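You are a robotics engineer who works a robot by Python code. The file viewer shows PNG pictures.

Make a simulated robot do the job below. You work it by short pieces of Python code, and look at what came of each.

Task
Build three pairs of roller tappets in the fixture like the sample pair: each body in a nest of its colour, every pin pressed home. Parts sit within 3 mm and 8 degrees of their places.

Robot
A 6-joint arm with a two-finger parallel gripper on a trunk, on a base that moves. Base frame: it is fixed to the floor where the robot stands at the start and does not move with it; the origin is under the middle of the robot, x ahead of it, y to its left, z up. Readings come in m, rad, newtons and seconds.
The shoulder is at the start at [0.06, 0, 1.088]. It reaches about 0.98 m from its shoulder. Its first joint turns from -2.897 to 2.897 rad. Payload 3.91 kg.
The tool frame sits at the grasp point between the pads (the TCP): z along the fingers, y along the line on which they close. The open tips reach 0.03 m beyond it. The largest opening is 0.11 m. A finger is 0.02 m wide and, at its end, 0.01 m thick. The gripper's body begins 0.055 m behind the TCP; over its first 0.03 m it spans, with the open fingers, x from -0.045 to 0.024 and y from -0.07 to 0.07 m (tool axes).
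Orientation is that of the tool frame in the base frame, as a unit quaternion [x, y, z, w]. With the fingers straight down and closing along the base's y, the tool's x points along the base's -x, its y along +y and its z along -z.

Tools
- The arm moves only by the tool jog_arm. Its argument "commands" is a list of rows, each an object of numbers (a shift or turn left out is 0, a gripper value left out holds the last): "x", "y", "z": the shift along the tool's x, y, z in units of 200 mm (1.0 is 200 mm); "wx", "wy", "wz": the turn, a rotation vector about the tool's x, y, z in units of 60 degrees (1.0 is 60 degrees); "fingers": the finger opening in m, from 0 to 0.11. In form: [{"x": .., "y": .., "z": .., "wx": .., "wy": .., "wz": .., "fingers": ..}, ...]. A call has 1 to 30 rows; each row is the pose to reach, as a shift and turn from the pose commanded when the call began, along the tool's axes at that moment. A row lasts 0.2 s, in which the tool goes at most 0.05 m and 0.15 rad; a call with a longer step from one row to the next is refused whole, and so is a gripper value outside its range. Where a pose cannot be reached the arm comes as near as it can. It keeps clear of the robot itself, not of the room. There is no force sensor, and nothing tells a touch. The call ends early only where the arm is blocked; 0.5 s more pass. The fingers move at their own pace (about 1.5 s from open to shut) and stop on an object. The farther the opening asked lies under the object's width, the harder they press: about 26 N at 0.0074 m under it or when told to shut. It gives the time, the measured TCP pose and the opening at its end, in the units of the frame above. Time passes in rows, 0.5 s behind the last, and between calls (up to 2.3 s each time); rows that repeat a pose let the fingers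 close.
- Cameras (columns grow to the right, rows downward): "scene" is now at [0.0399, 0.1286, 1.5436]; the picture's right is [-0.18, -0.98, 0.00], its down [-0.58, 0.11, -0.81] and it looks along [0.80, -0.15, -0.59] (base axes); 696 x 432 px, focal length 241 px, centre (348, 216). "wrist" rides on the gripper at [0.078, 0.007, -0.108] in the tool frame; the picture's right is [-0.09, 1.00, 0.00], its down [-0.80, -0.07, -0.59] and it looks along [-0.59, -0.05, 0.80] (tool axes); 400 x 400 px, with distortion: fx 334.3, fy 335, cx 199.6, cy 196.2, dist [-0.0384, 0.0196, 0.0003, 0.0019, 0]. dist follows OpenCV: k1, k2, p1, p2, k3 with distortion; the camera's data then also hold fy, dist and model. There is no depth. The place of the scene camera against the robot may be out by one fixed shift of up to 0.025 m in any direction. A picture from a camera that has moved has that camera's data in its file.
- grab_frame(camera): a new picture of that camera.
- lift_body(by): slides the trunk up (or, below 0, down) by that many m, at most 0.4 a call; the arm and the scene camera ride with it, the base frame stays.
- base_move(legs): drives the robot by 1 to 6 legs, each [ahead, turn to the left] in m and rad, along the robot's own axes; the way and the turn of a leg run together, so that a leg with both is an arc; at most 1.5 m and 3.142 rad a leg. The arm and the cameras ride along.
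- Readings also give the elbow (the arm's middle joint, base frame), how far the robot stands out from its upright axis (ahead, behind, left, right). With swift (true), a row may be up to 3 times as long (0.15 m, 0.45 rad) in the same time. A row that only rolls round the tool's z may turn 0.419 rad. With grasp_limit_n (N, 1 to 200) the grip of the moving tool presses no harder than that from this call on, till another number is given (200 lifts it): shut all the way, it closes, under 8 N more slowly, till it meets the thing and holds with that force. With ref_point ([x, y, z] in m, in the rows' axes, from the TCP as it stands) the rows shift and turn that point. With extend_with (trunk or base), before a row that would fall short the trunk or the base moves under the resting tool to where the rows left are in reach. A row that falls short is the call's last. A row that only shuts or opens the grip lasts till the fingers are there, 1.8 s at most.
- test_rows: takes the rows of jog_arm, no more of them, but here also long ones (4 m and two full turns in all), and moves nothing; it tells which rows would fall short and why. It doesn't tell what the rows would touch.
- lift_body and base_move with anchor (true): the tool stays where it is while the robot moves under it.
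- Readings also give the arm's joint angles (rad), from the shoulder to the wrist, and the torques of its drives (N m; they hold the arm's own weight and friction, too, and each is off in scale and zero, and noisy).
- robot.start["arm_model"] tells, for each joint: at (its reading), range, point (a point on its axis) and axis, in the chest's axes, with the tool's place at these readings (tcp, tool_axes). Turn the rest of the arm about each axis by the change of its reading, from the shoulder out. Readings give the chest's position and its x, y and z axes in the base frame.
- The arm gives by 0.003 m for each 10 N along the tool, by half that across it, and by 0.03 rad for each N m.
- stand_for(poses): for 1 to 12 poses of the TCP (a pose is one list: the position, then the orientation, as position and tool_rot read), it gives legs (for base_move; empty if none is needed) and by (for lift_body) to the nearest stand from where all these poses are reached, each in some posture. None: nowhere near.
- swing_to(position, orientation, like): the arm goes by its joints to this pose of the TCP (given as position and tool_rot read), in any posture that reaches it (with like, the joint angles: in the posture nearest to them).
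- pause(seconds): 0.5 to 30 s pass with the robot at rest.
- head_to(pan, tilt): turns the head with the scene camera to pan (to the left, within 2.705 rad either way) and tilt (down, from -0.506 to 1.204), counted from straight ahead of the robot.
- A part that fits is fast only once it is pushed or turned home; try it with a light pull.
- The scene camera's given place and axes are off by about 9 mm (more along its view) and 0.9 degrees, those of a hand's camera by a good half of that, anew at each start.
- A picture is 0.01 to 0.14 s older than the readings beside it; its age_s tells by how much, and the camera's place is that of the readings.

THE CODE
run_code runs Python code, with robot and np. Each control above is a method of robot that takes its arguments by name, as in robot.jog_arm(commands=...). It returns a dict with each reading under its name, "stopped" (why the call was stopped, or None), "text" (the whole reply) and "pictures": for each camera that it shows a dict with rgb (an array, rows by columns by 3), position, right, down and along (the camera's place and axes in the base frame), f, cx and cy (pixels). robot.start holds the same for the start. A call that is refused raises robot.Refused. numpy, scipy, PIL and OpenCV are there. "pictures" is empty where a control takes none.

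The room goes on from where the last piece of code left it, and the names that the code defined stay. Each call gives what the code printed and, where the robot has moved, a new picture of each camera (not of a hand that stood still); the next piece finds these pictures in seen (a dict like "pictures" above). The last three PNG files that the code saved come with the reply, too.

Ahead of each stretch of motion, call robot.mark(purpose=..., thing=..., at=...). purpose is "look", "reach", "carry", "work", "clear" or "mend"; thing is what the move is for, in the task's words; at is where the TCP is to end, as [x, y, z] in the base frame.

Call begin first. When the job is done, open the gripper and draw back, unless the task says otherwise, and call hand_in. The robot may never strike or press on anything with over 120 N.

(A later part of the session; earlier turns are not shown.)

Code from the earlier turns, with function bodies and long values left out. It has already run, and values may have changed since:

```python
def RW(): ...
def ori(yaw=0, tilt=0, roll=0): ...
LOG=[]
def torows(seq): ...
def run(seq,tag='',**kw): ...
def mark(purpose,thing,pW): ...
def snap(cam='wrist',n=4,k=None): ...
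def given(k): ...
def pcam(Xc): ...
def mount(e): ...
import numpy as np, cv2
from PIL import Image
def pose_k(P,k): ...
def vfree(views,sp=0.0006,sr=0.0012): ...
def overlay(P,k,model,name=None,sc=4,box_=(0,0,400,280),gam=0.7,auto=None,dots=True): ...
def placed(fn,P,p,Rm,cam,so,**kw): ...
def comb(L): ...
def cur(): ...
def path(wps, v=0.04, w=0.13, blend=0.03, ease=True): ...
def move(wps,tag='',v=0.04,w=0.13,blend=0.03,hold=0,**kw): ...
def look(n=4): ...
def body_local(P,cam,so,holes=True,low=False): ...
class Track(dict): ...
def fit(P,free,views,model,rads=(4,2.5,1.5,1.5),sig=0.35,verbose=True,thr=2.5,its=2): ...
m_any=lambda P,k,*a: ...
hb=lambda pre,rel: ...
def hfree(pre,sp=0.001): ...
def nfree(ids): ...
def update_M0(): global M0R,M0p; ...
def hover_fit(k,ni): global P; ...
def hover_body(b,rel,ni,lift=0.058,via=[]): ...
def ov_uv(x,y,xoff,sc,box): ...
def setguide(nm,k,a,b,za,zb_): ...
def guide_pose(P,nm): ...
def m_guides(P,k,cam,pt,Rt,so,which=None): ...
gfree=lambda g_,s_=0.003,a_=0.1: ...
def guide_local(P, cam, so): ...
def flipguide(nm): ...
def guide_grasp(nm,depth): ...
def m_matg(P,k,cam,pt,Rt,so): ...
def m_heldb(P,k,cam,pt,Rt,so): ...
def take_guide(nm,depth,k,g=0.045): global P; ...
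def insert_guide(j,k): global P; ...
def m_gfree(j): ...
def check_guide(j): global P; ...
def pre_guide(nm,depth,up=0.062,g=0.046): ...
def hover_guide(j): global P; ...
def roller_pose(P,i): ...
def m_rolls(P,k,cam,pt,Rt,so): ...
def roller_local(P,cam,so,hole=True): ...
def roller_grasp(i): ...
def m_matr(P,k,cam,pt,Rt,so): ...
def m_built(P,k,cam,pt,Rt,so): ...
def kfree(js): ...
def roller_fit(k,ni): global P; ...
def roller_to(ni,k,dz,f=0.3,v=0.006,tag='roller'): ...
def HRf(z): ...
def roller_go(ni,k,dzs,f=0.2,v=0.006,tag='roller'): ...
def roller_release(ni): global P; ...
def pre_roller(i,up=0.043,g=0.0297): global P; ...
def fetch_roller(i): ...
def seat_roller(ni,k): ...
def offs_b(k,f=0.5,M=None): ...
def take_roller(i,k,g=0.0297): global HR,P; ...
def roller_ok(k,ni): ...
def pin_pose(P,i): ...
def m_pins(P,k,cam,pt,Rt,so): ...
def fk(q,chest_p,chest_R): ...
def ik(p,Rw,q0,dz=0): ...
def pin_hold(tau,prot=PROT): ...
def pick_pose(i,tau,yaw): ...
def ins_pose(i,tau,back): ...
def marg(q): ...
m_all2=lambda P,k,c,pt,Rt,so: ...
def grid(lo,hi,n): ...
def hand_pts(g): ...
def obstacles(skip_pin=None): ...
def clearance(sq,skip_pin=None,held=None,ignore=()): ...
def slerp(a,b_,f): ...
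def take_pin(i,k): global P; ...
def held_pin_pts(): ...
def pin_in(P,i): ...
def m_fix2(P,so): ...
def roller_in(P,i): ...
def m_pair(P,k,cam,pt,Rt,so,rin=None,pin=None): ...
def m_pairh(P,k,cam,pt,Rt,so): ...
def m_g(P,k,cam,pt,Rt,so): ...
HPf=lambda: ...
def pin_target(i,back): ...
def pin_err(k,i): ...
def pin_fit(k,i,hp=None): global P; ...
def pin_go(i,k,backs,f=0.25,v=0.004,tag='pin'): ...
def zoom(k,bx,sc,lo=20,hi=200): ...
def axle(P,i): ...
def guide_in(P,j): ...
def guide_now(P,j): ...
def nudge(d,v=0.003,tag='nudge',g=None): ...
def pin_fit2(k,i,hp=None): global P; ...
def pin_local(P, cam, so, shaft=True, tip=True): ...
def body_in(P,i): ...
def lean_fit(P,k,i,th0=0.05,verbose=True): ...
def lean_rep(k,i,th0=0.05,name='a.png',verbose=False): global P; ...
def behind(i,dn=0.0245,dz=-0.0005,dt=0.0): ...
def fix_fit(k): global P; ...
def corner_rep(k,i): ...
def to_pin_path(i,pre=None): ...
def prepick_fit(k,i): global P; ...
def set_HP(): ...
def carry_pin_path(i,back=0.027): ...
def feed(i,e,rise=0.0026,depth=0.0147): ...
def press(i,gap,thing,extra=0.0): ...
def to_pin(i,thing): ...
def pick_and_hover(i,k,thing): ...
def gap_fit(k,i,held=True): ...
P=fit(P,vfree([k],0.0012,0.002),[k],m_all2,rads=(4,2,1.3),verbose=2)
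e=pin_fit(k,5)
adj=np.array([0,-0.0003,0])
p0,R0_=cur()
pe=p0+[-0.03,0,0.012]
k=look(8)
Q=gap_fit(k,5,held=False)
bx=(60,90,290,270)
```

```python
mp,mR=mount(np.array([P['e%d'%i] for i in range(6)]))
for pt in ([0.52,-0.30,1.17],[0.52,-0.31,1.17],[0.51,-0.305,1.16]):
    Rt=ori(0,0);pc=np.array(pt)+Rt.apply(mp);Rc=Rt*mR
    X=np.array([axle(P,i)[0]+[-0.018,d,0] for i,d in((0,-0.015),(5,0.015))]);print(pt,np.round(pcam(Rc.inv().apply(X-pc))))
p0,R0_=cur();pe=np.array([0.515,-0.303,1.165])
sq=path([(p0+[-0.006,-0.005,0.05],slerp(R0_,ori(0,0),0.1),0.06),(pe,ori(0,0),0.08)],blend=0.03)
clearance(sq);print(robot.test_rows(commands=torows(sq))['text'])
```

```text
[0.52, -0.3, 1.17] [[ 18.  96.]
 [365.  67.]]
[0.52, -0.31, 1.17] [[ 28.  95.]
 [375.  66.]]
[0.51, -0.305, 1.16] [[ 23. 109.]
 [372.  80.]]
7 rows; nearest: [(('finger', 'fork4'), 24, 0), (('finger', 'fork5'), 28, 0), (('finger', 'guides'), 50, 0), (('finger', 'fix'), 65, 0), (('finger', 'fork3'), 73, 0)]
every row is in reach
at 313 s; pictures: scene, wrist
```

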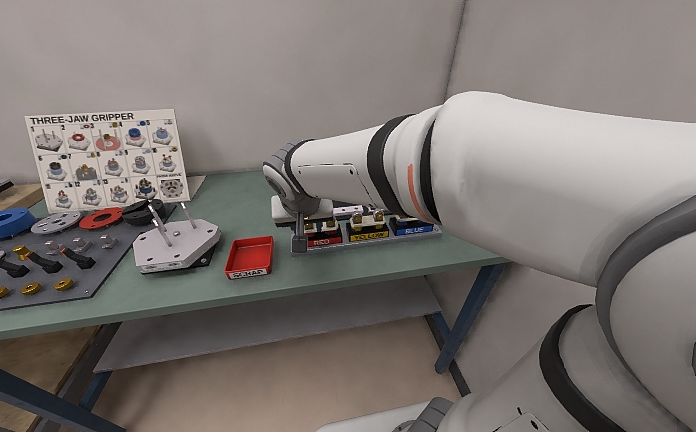

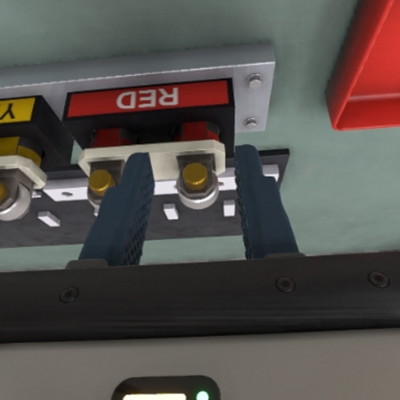

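```python
mark('clear','the three finished pairs',pe);run(sq,'clear');k=look(12);ps=snap('scene',8)
Image.fromarray(zoom(k,(0,20,400,160),3.4,5,240)).save('a.png')
im=ps['rgb'][160:270,230:520];Image.fromarray(cv2.resize(im,None,fx=4.5,fy=4.5,interpolation=cv2.INTER_LANCZOS4)).save('b.png')
P=fit(P,vfree([k],0.0015,0.002),[k],m_pair,rads=(4,2.5),verbose=False)
Q=fit(P,{**vfree([k],0.001),**nfree(range(6)),**kfree(range(3)),**{'J%dg'%i:(0.0005,0.003) for i in range(6)},**{'K%dz'%j:(0,0.002) for j in range(3)}},[k],m_pair,rads=(2,1.5,1.2))
overlay(Q,k,m_pair,'c.png',sc=3.4,box_=(0,20,400,160))
```

```text
# 159 t 314.4 W [ 0.5139 -0.2993  1.1669] err mm [-1.1  3.7  1.9] rot err deg [ 0.1   0.56 -0.11] grip 0.0799 q [-0.042, 0.047, 0.0, 1.344, 0.002, 1.758, 0.044] chest z 0.8703 stopped None
edges,med px {159: (1220, 0.28)}
N0n=0.84(0.15)  N0t=0.24(0.20)  N0a=-1.96(10.30)  N1n=-0.30(0.14)  N1t=0.24(0.18)  N1a=21.51(10.06)  N2n=-0.43(0.13)  N2t=0.13(0.17)  N2a=5.26(10.70)  N3n=-0.50(0.13)  N3t=0.06(0.15)  N3a=-12.47(9.71)  N4n=-0.28(0.14)  N4t=-0.17(0.17)  N4a=-19.24(10.18)  N5n=-0.26(0.14)  N5t=-0.10(0.18)  N5a=-8.28(9.98)  K0n=-0.06(0.26)  K0t=0.54(0.31)  K0a=-7.32(5.10)  K1n=-0.77(0.27)  K1t=0.09(0.17)  K1a=-8.65(5.47)  K2n=-0.57(0.26)  K2t=-0.56(0.23)  K2a=-1.93(5.01)  J0g=0.71(0.14)  J1g=0.23(0.15)  J2g=0.21(0.15)  J3g=0.18(0.16)  J4g=0.36(0.15)  J5g=0.28(0.14)  K0z=-0.05(0.76)  K1z=1.69(0.80)  K2z=0.30(0.78)
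at 314 s; pictures: scene, wrist, a.png, b.png, c.png
```

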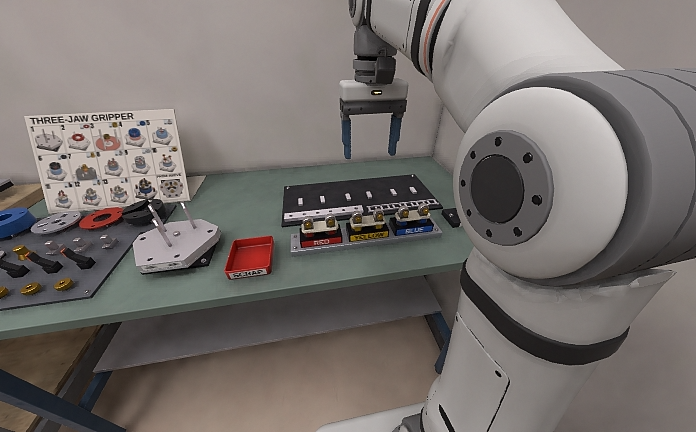

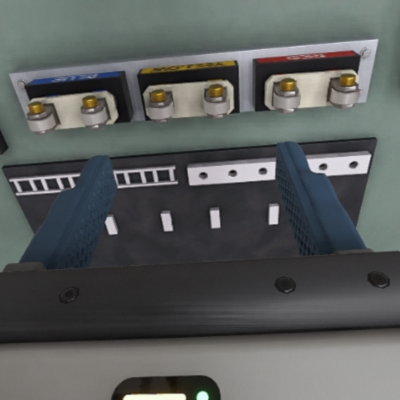

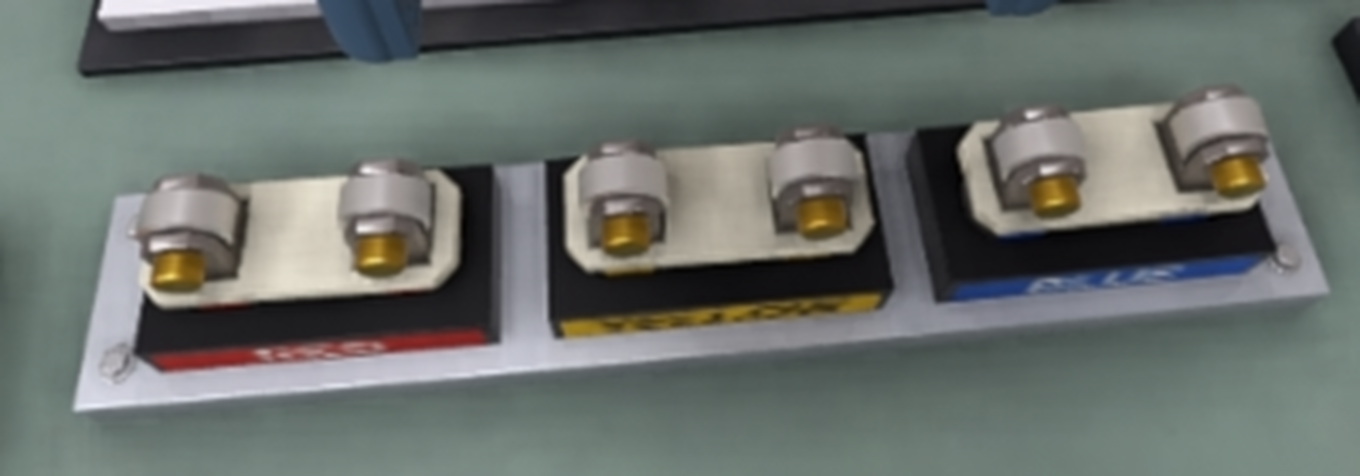

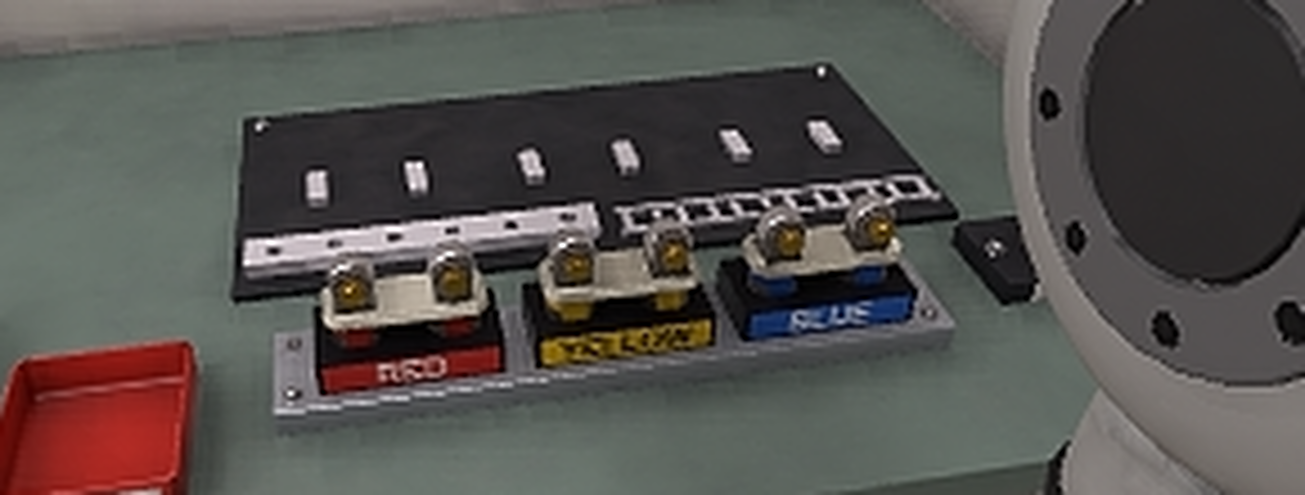

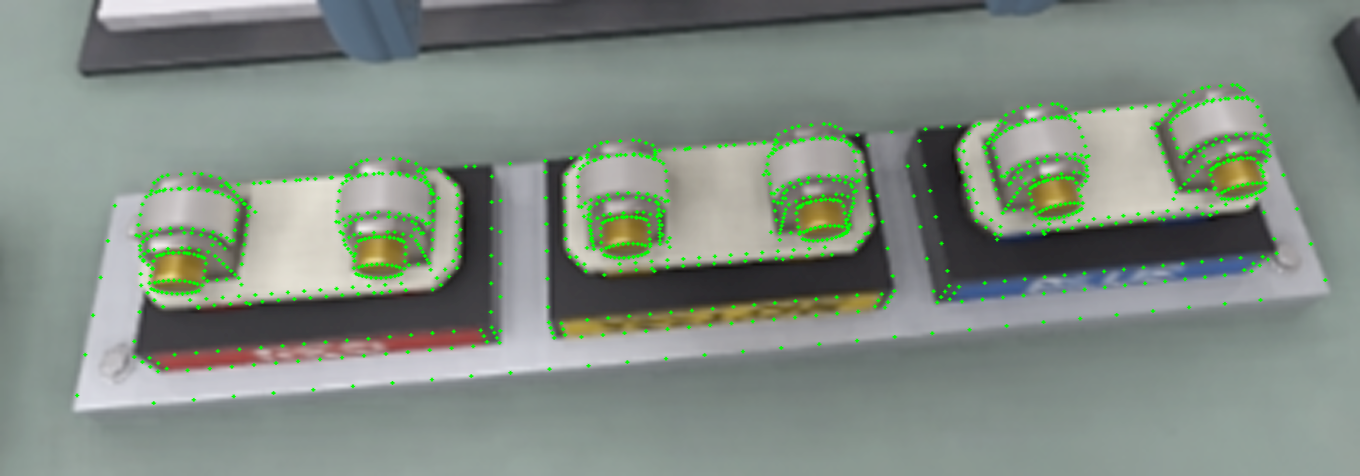

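```python
def crop_pin(k,i,h=22,sc=9):
    pt,Rt,pc,Rc=pose_k(P,k);u,v=pcam(Rc.inv().apply(np.array([axle(P,i)[0]+[-0.011,0,0]])-pc))[0];u,v=int(round(u)),int(round(v))
    return zoom(k,(u-h,v-h,u+h,v+h),sc,10,220)
Image.fromarray(np.vstack([np.hstack([crop_pin(159,i,20,10) for i in ids]) for ids in((4,2,0),(5,3,1))])).save('a.png')
Image.fromarray(np.vstack([np.hstack([crop_pin(kk,i,34,6) for kk,i in row]) for row in(((154,4),(140,2),(125,0)),((156,4),(142,2),(127,0)))])).save('b.png')
for i,views in((0,[125,127]),(2,[140,142]),(4,[154,156]),(1,[132,133,135]),(3,[147,149])):
    j=i//2
    def mdl(P,k,c,pt,Rt,so,i=i,j=j):
        return comb([m_fix2(P,so),placed(guide_local,P,*guide_now(P,j),c,so),placed(body_local,P,*body_in(P,i),c,so),placed(roller_local,P,*roller_in(P,i),c,so,hole=False),placed(pin_local,P,*pin_in(P,i),c,so,shaft=False)])
    for vv in views:
        Q2=fit(P,{**vfree([vv],0.0008),**nfree([i]),**kfree([j]),'K%dz'%j:(0,0.002),'J%dg'%i:(0.0005,0.003),'J%dt'%i:(0,0.0001),'J%dz'%i:(0,0.0001)},[vv],mdl,rads=(2,1.5,1.2),verbose=False)
        print(i,vv,{n:round(Q2[n]*1000,2) for n in('J%dg'%i,'N%dn'%i,'N%dt'%i,'N%da'%i,'K%dz'%j,'K%dn'%j)})
```

```text
0 125 {'J0g': np.float64(-0.54), 'N0n': np.float64(0.59), 'N0t': np.float64(-0.1), 'N0a': np.float64(-9.98), 'K0z': np.float64(-0.16), 'K0n': np.float64(0.32)}
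0 127 {'J0g': np.float64(-0.83), 'N0n': np.float64(0.35), 'N0t': np.float64(-0.09), 'N0a': np.float64(-6.08), 'K0z': np.float64(-0.07), 'K0n': np.float64(-0.19)}
2 140 {'J2g': np.float64(-0.23), 'N2n': np.float64(-0.28), 'N2t': np.float64(-0.16), 'N2a': np.float64(-9.0), 'K1z': np.float64(-0.15), 'K1n': np.float64(0.07)}
2 142 {'J2g': np.float64(-0.02), 'N2n': np.float64(-0.43), 'N2t': np.float64(-0.18), 'N2a': np.float64(-13.39), 'K1z': np.float64(-0.04), 'K1n': np.float64(-0.19)}
4 154 {'J4g': np.float64(-0.34), 'N4n': np.float64(-0.31), 'N4t': np.float64(-0.24), 'N4a': np.float64(-13.01), 'K2z': np.float64(-0.41), 'K2n': np.float64(0.12)}
4 156 {'J4g': np.float64(-0.5), 'N4n': np.float64(-0.42), 'N4t': np.float64(-0.26), 'N4a': np.float64(-14.2), 'K2z': np.float64(-0.04), 'K2n': np.float64(-0.26)}
1 132 {'J1g': np.float64(-0.75), 'N1n': np.float64(-0.54), 'N1t': np.float64(0.06), 'N1a': np.float64(3.6), 'K0z': np.float64(0.42), 'K0n': np.float64(-0.19)}
1 133 {'J1g': np.float64(-0.34), 'N1n': np.float64(-0.53), 'N1t': np.float64(-0.08), 'N1a': np.float64(-1.66), 'K0z': np.float64(0.39), 'K0n': np.float64(-0.24)}
1 135 {'J1g': np.float64(-0.29), 'N1n': np.float64(-0.48), 'N1t': np.float64(-0.09), 'N1a': np.float64(0.22), 'K0z': np.float64(0.22), 'K0n': np.float64(-0.08)}
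3 147 {'J3g': np.float64(-0.62), 'N3n': np.float64(-0.71), 'N3t': np.float64(-0.08), 'N3a': np.float64(-5.64), 'K1z': np.float64(0.58), 'K1n': np.float64(-0.27)}
3 149 {'J3g': np.float64(-0.61), 'N3n': np.float64(-0.49), 'N3t': np.float64(-0.11), 'N3a': np.float64(-9.38), 'K1z': np.float64(0.01), 'K1n': np.float64(-0.21)}
at 314 s; pictures: a.png, b.png
```

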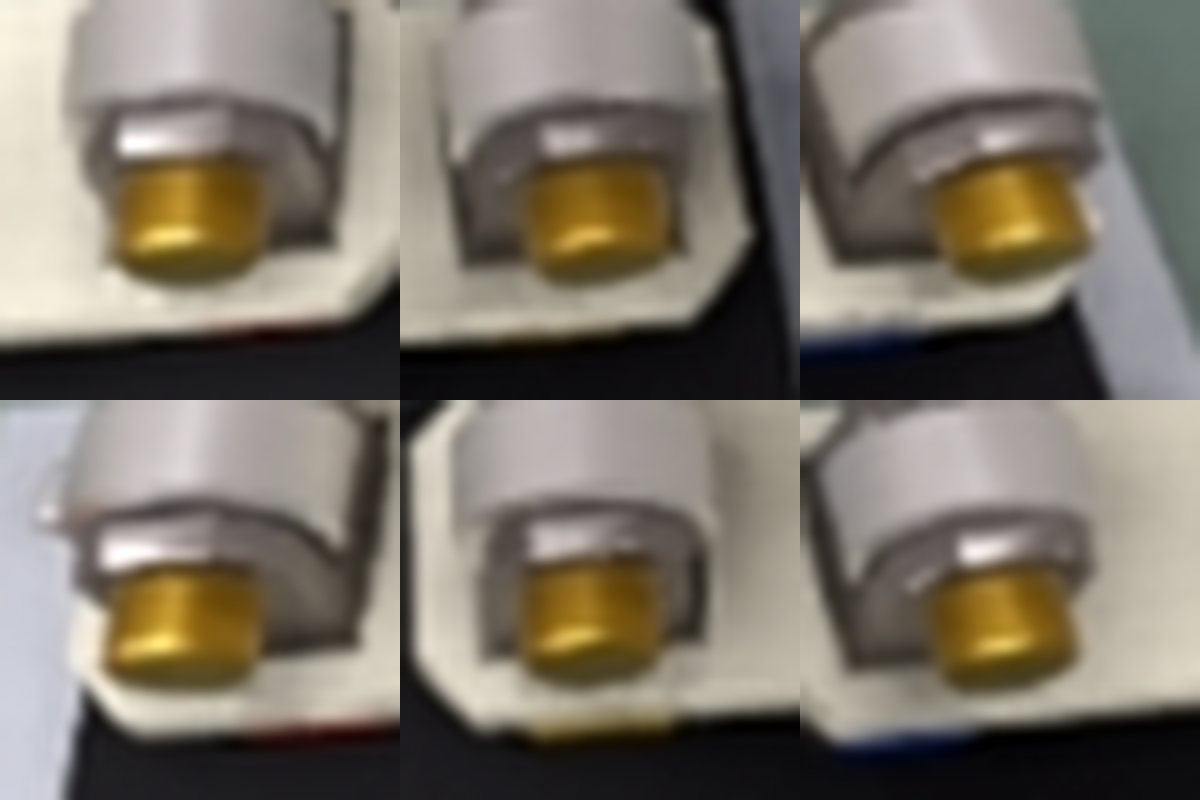

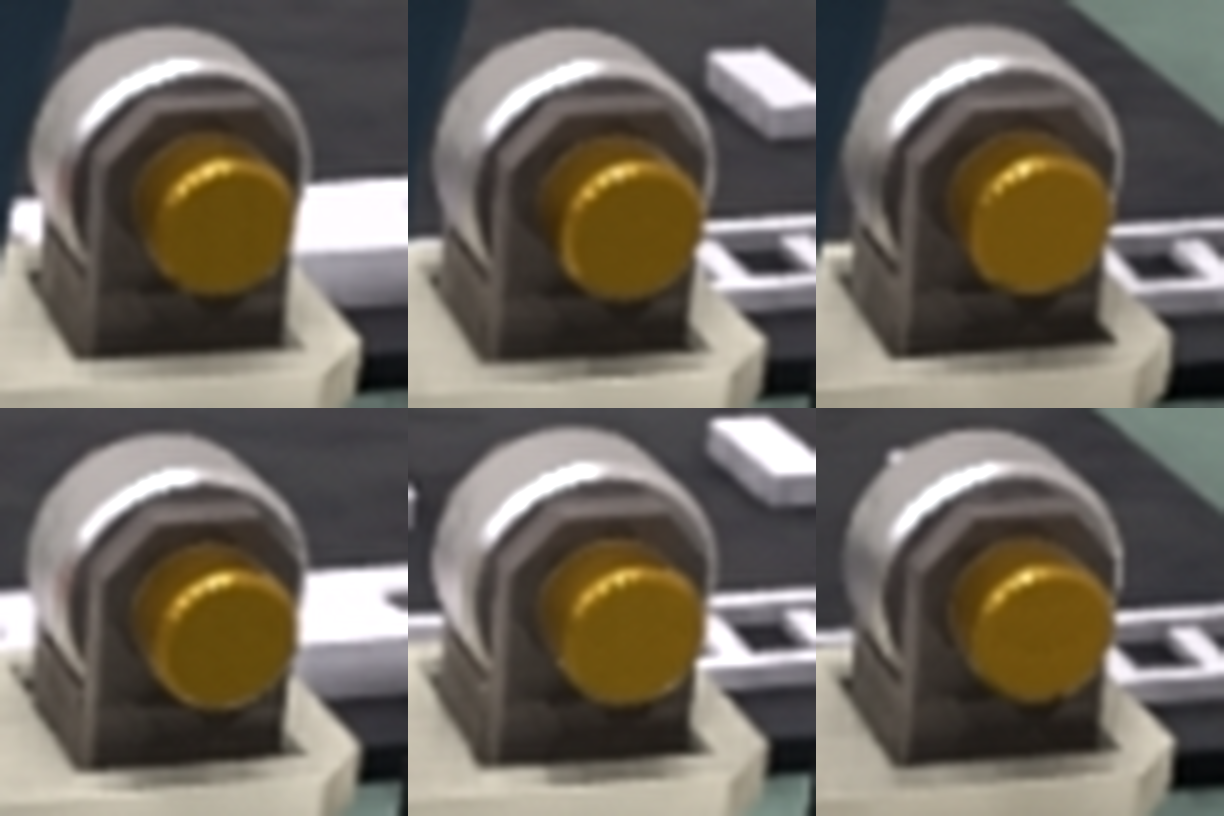

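```python
X=np.array([[0.58,-0.665,0.955],[0.58,-0.61,0.955]]);c=[]
for kk in range(len(LOG)):
    if 'wrist' not in LOG[kk].get('pics',{}): continue
    try: pc,Rc=given(kk)
    except Exception: continue
    Xc=Rc.inv().apply(X-pc)
    if (Xc[:,2]<0.05).any(): continue
    uv=pcam(Xc)
    if (uv[:,0]>15).all() and (uv[:,0]<385).all() and (uv[:,1]>15).all() and (uv[:,1]<250).all(): c.append((round(float(Xc[:,2].mean()),3),kk,np.round(uv.mean(0))))
print(sorted(c,key=lambda q:q[0])[:12])
ims=[]
for d,kk,uv in sorted(c,key=lambda q:q[0])[:2]:
    u=int(np.clip(uv[0],90,310));v=int(np.clip(uv[1],70,330));ims.append(zoom(kk,(u-90,v-70,u+90,v+70),3.6,5,235))
ims+= [zoom(114,(0,100,180,240),3.6,5,220),zoom(158,(70,80,250,220),3.6,5,220)]
if len(ims)%2: ims.append(ims[-1])
Image.fromarray(np.vstack([np.hstack(ims[a:a+2]) for a in range(0,len(ims),2)])).save('a.png')
```

```text
[(0.225, 3, array([205., 146.]))]
at 314 s; pictures: a.png
```

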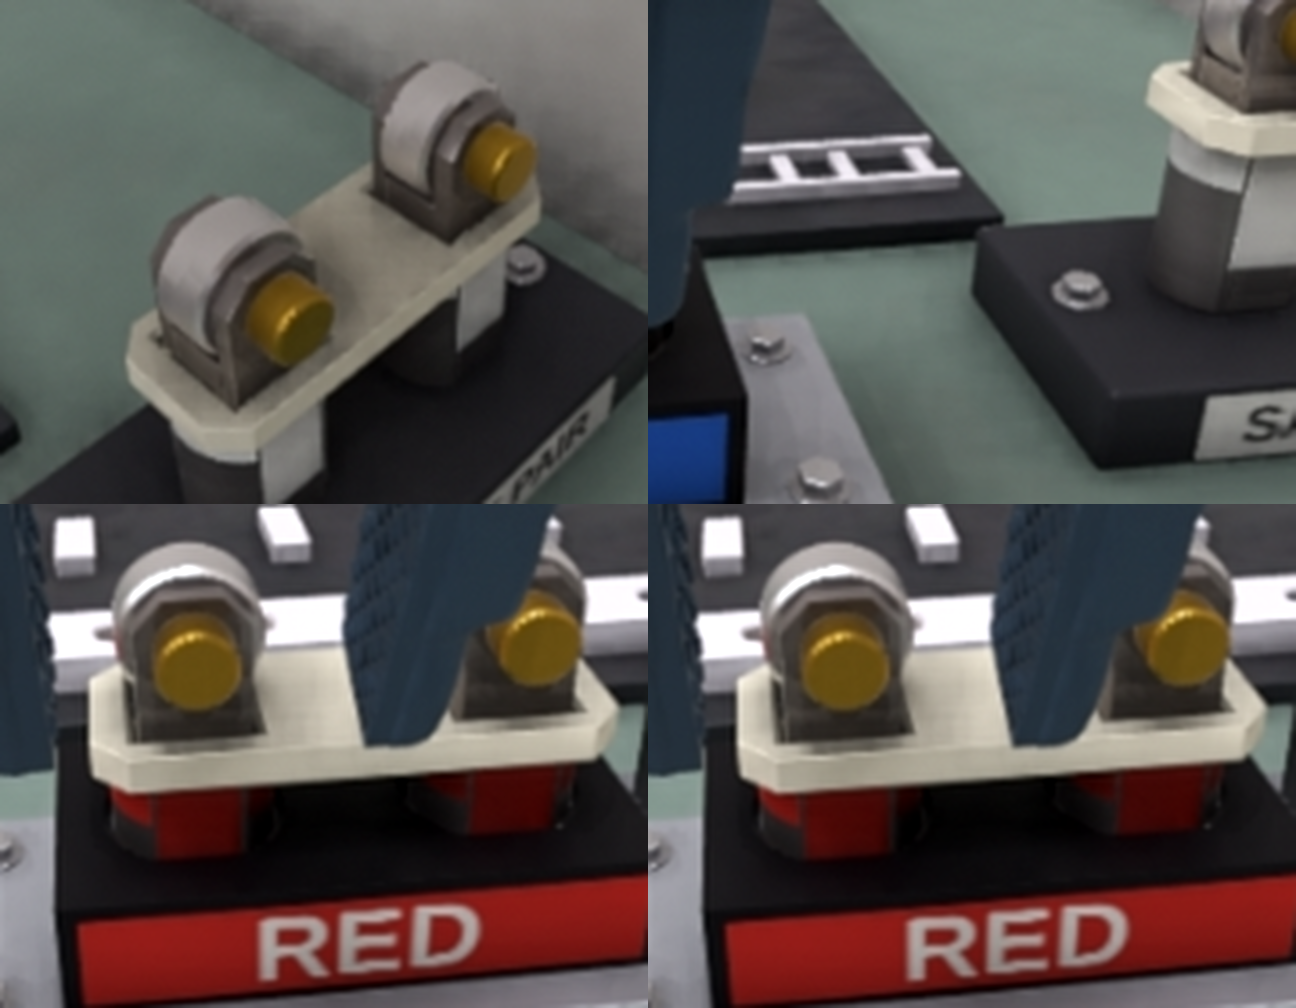

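Request:
hand_in()

```text
Handed in.
```

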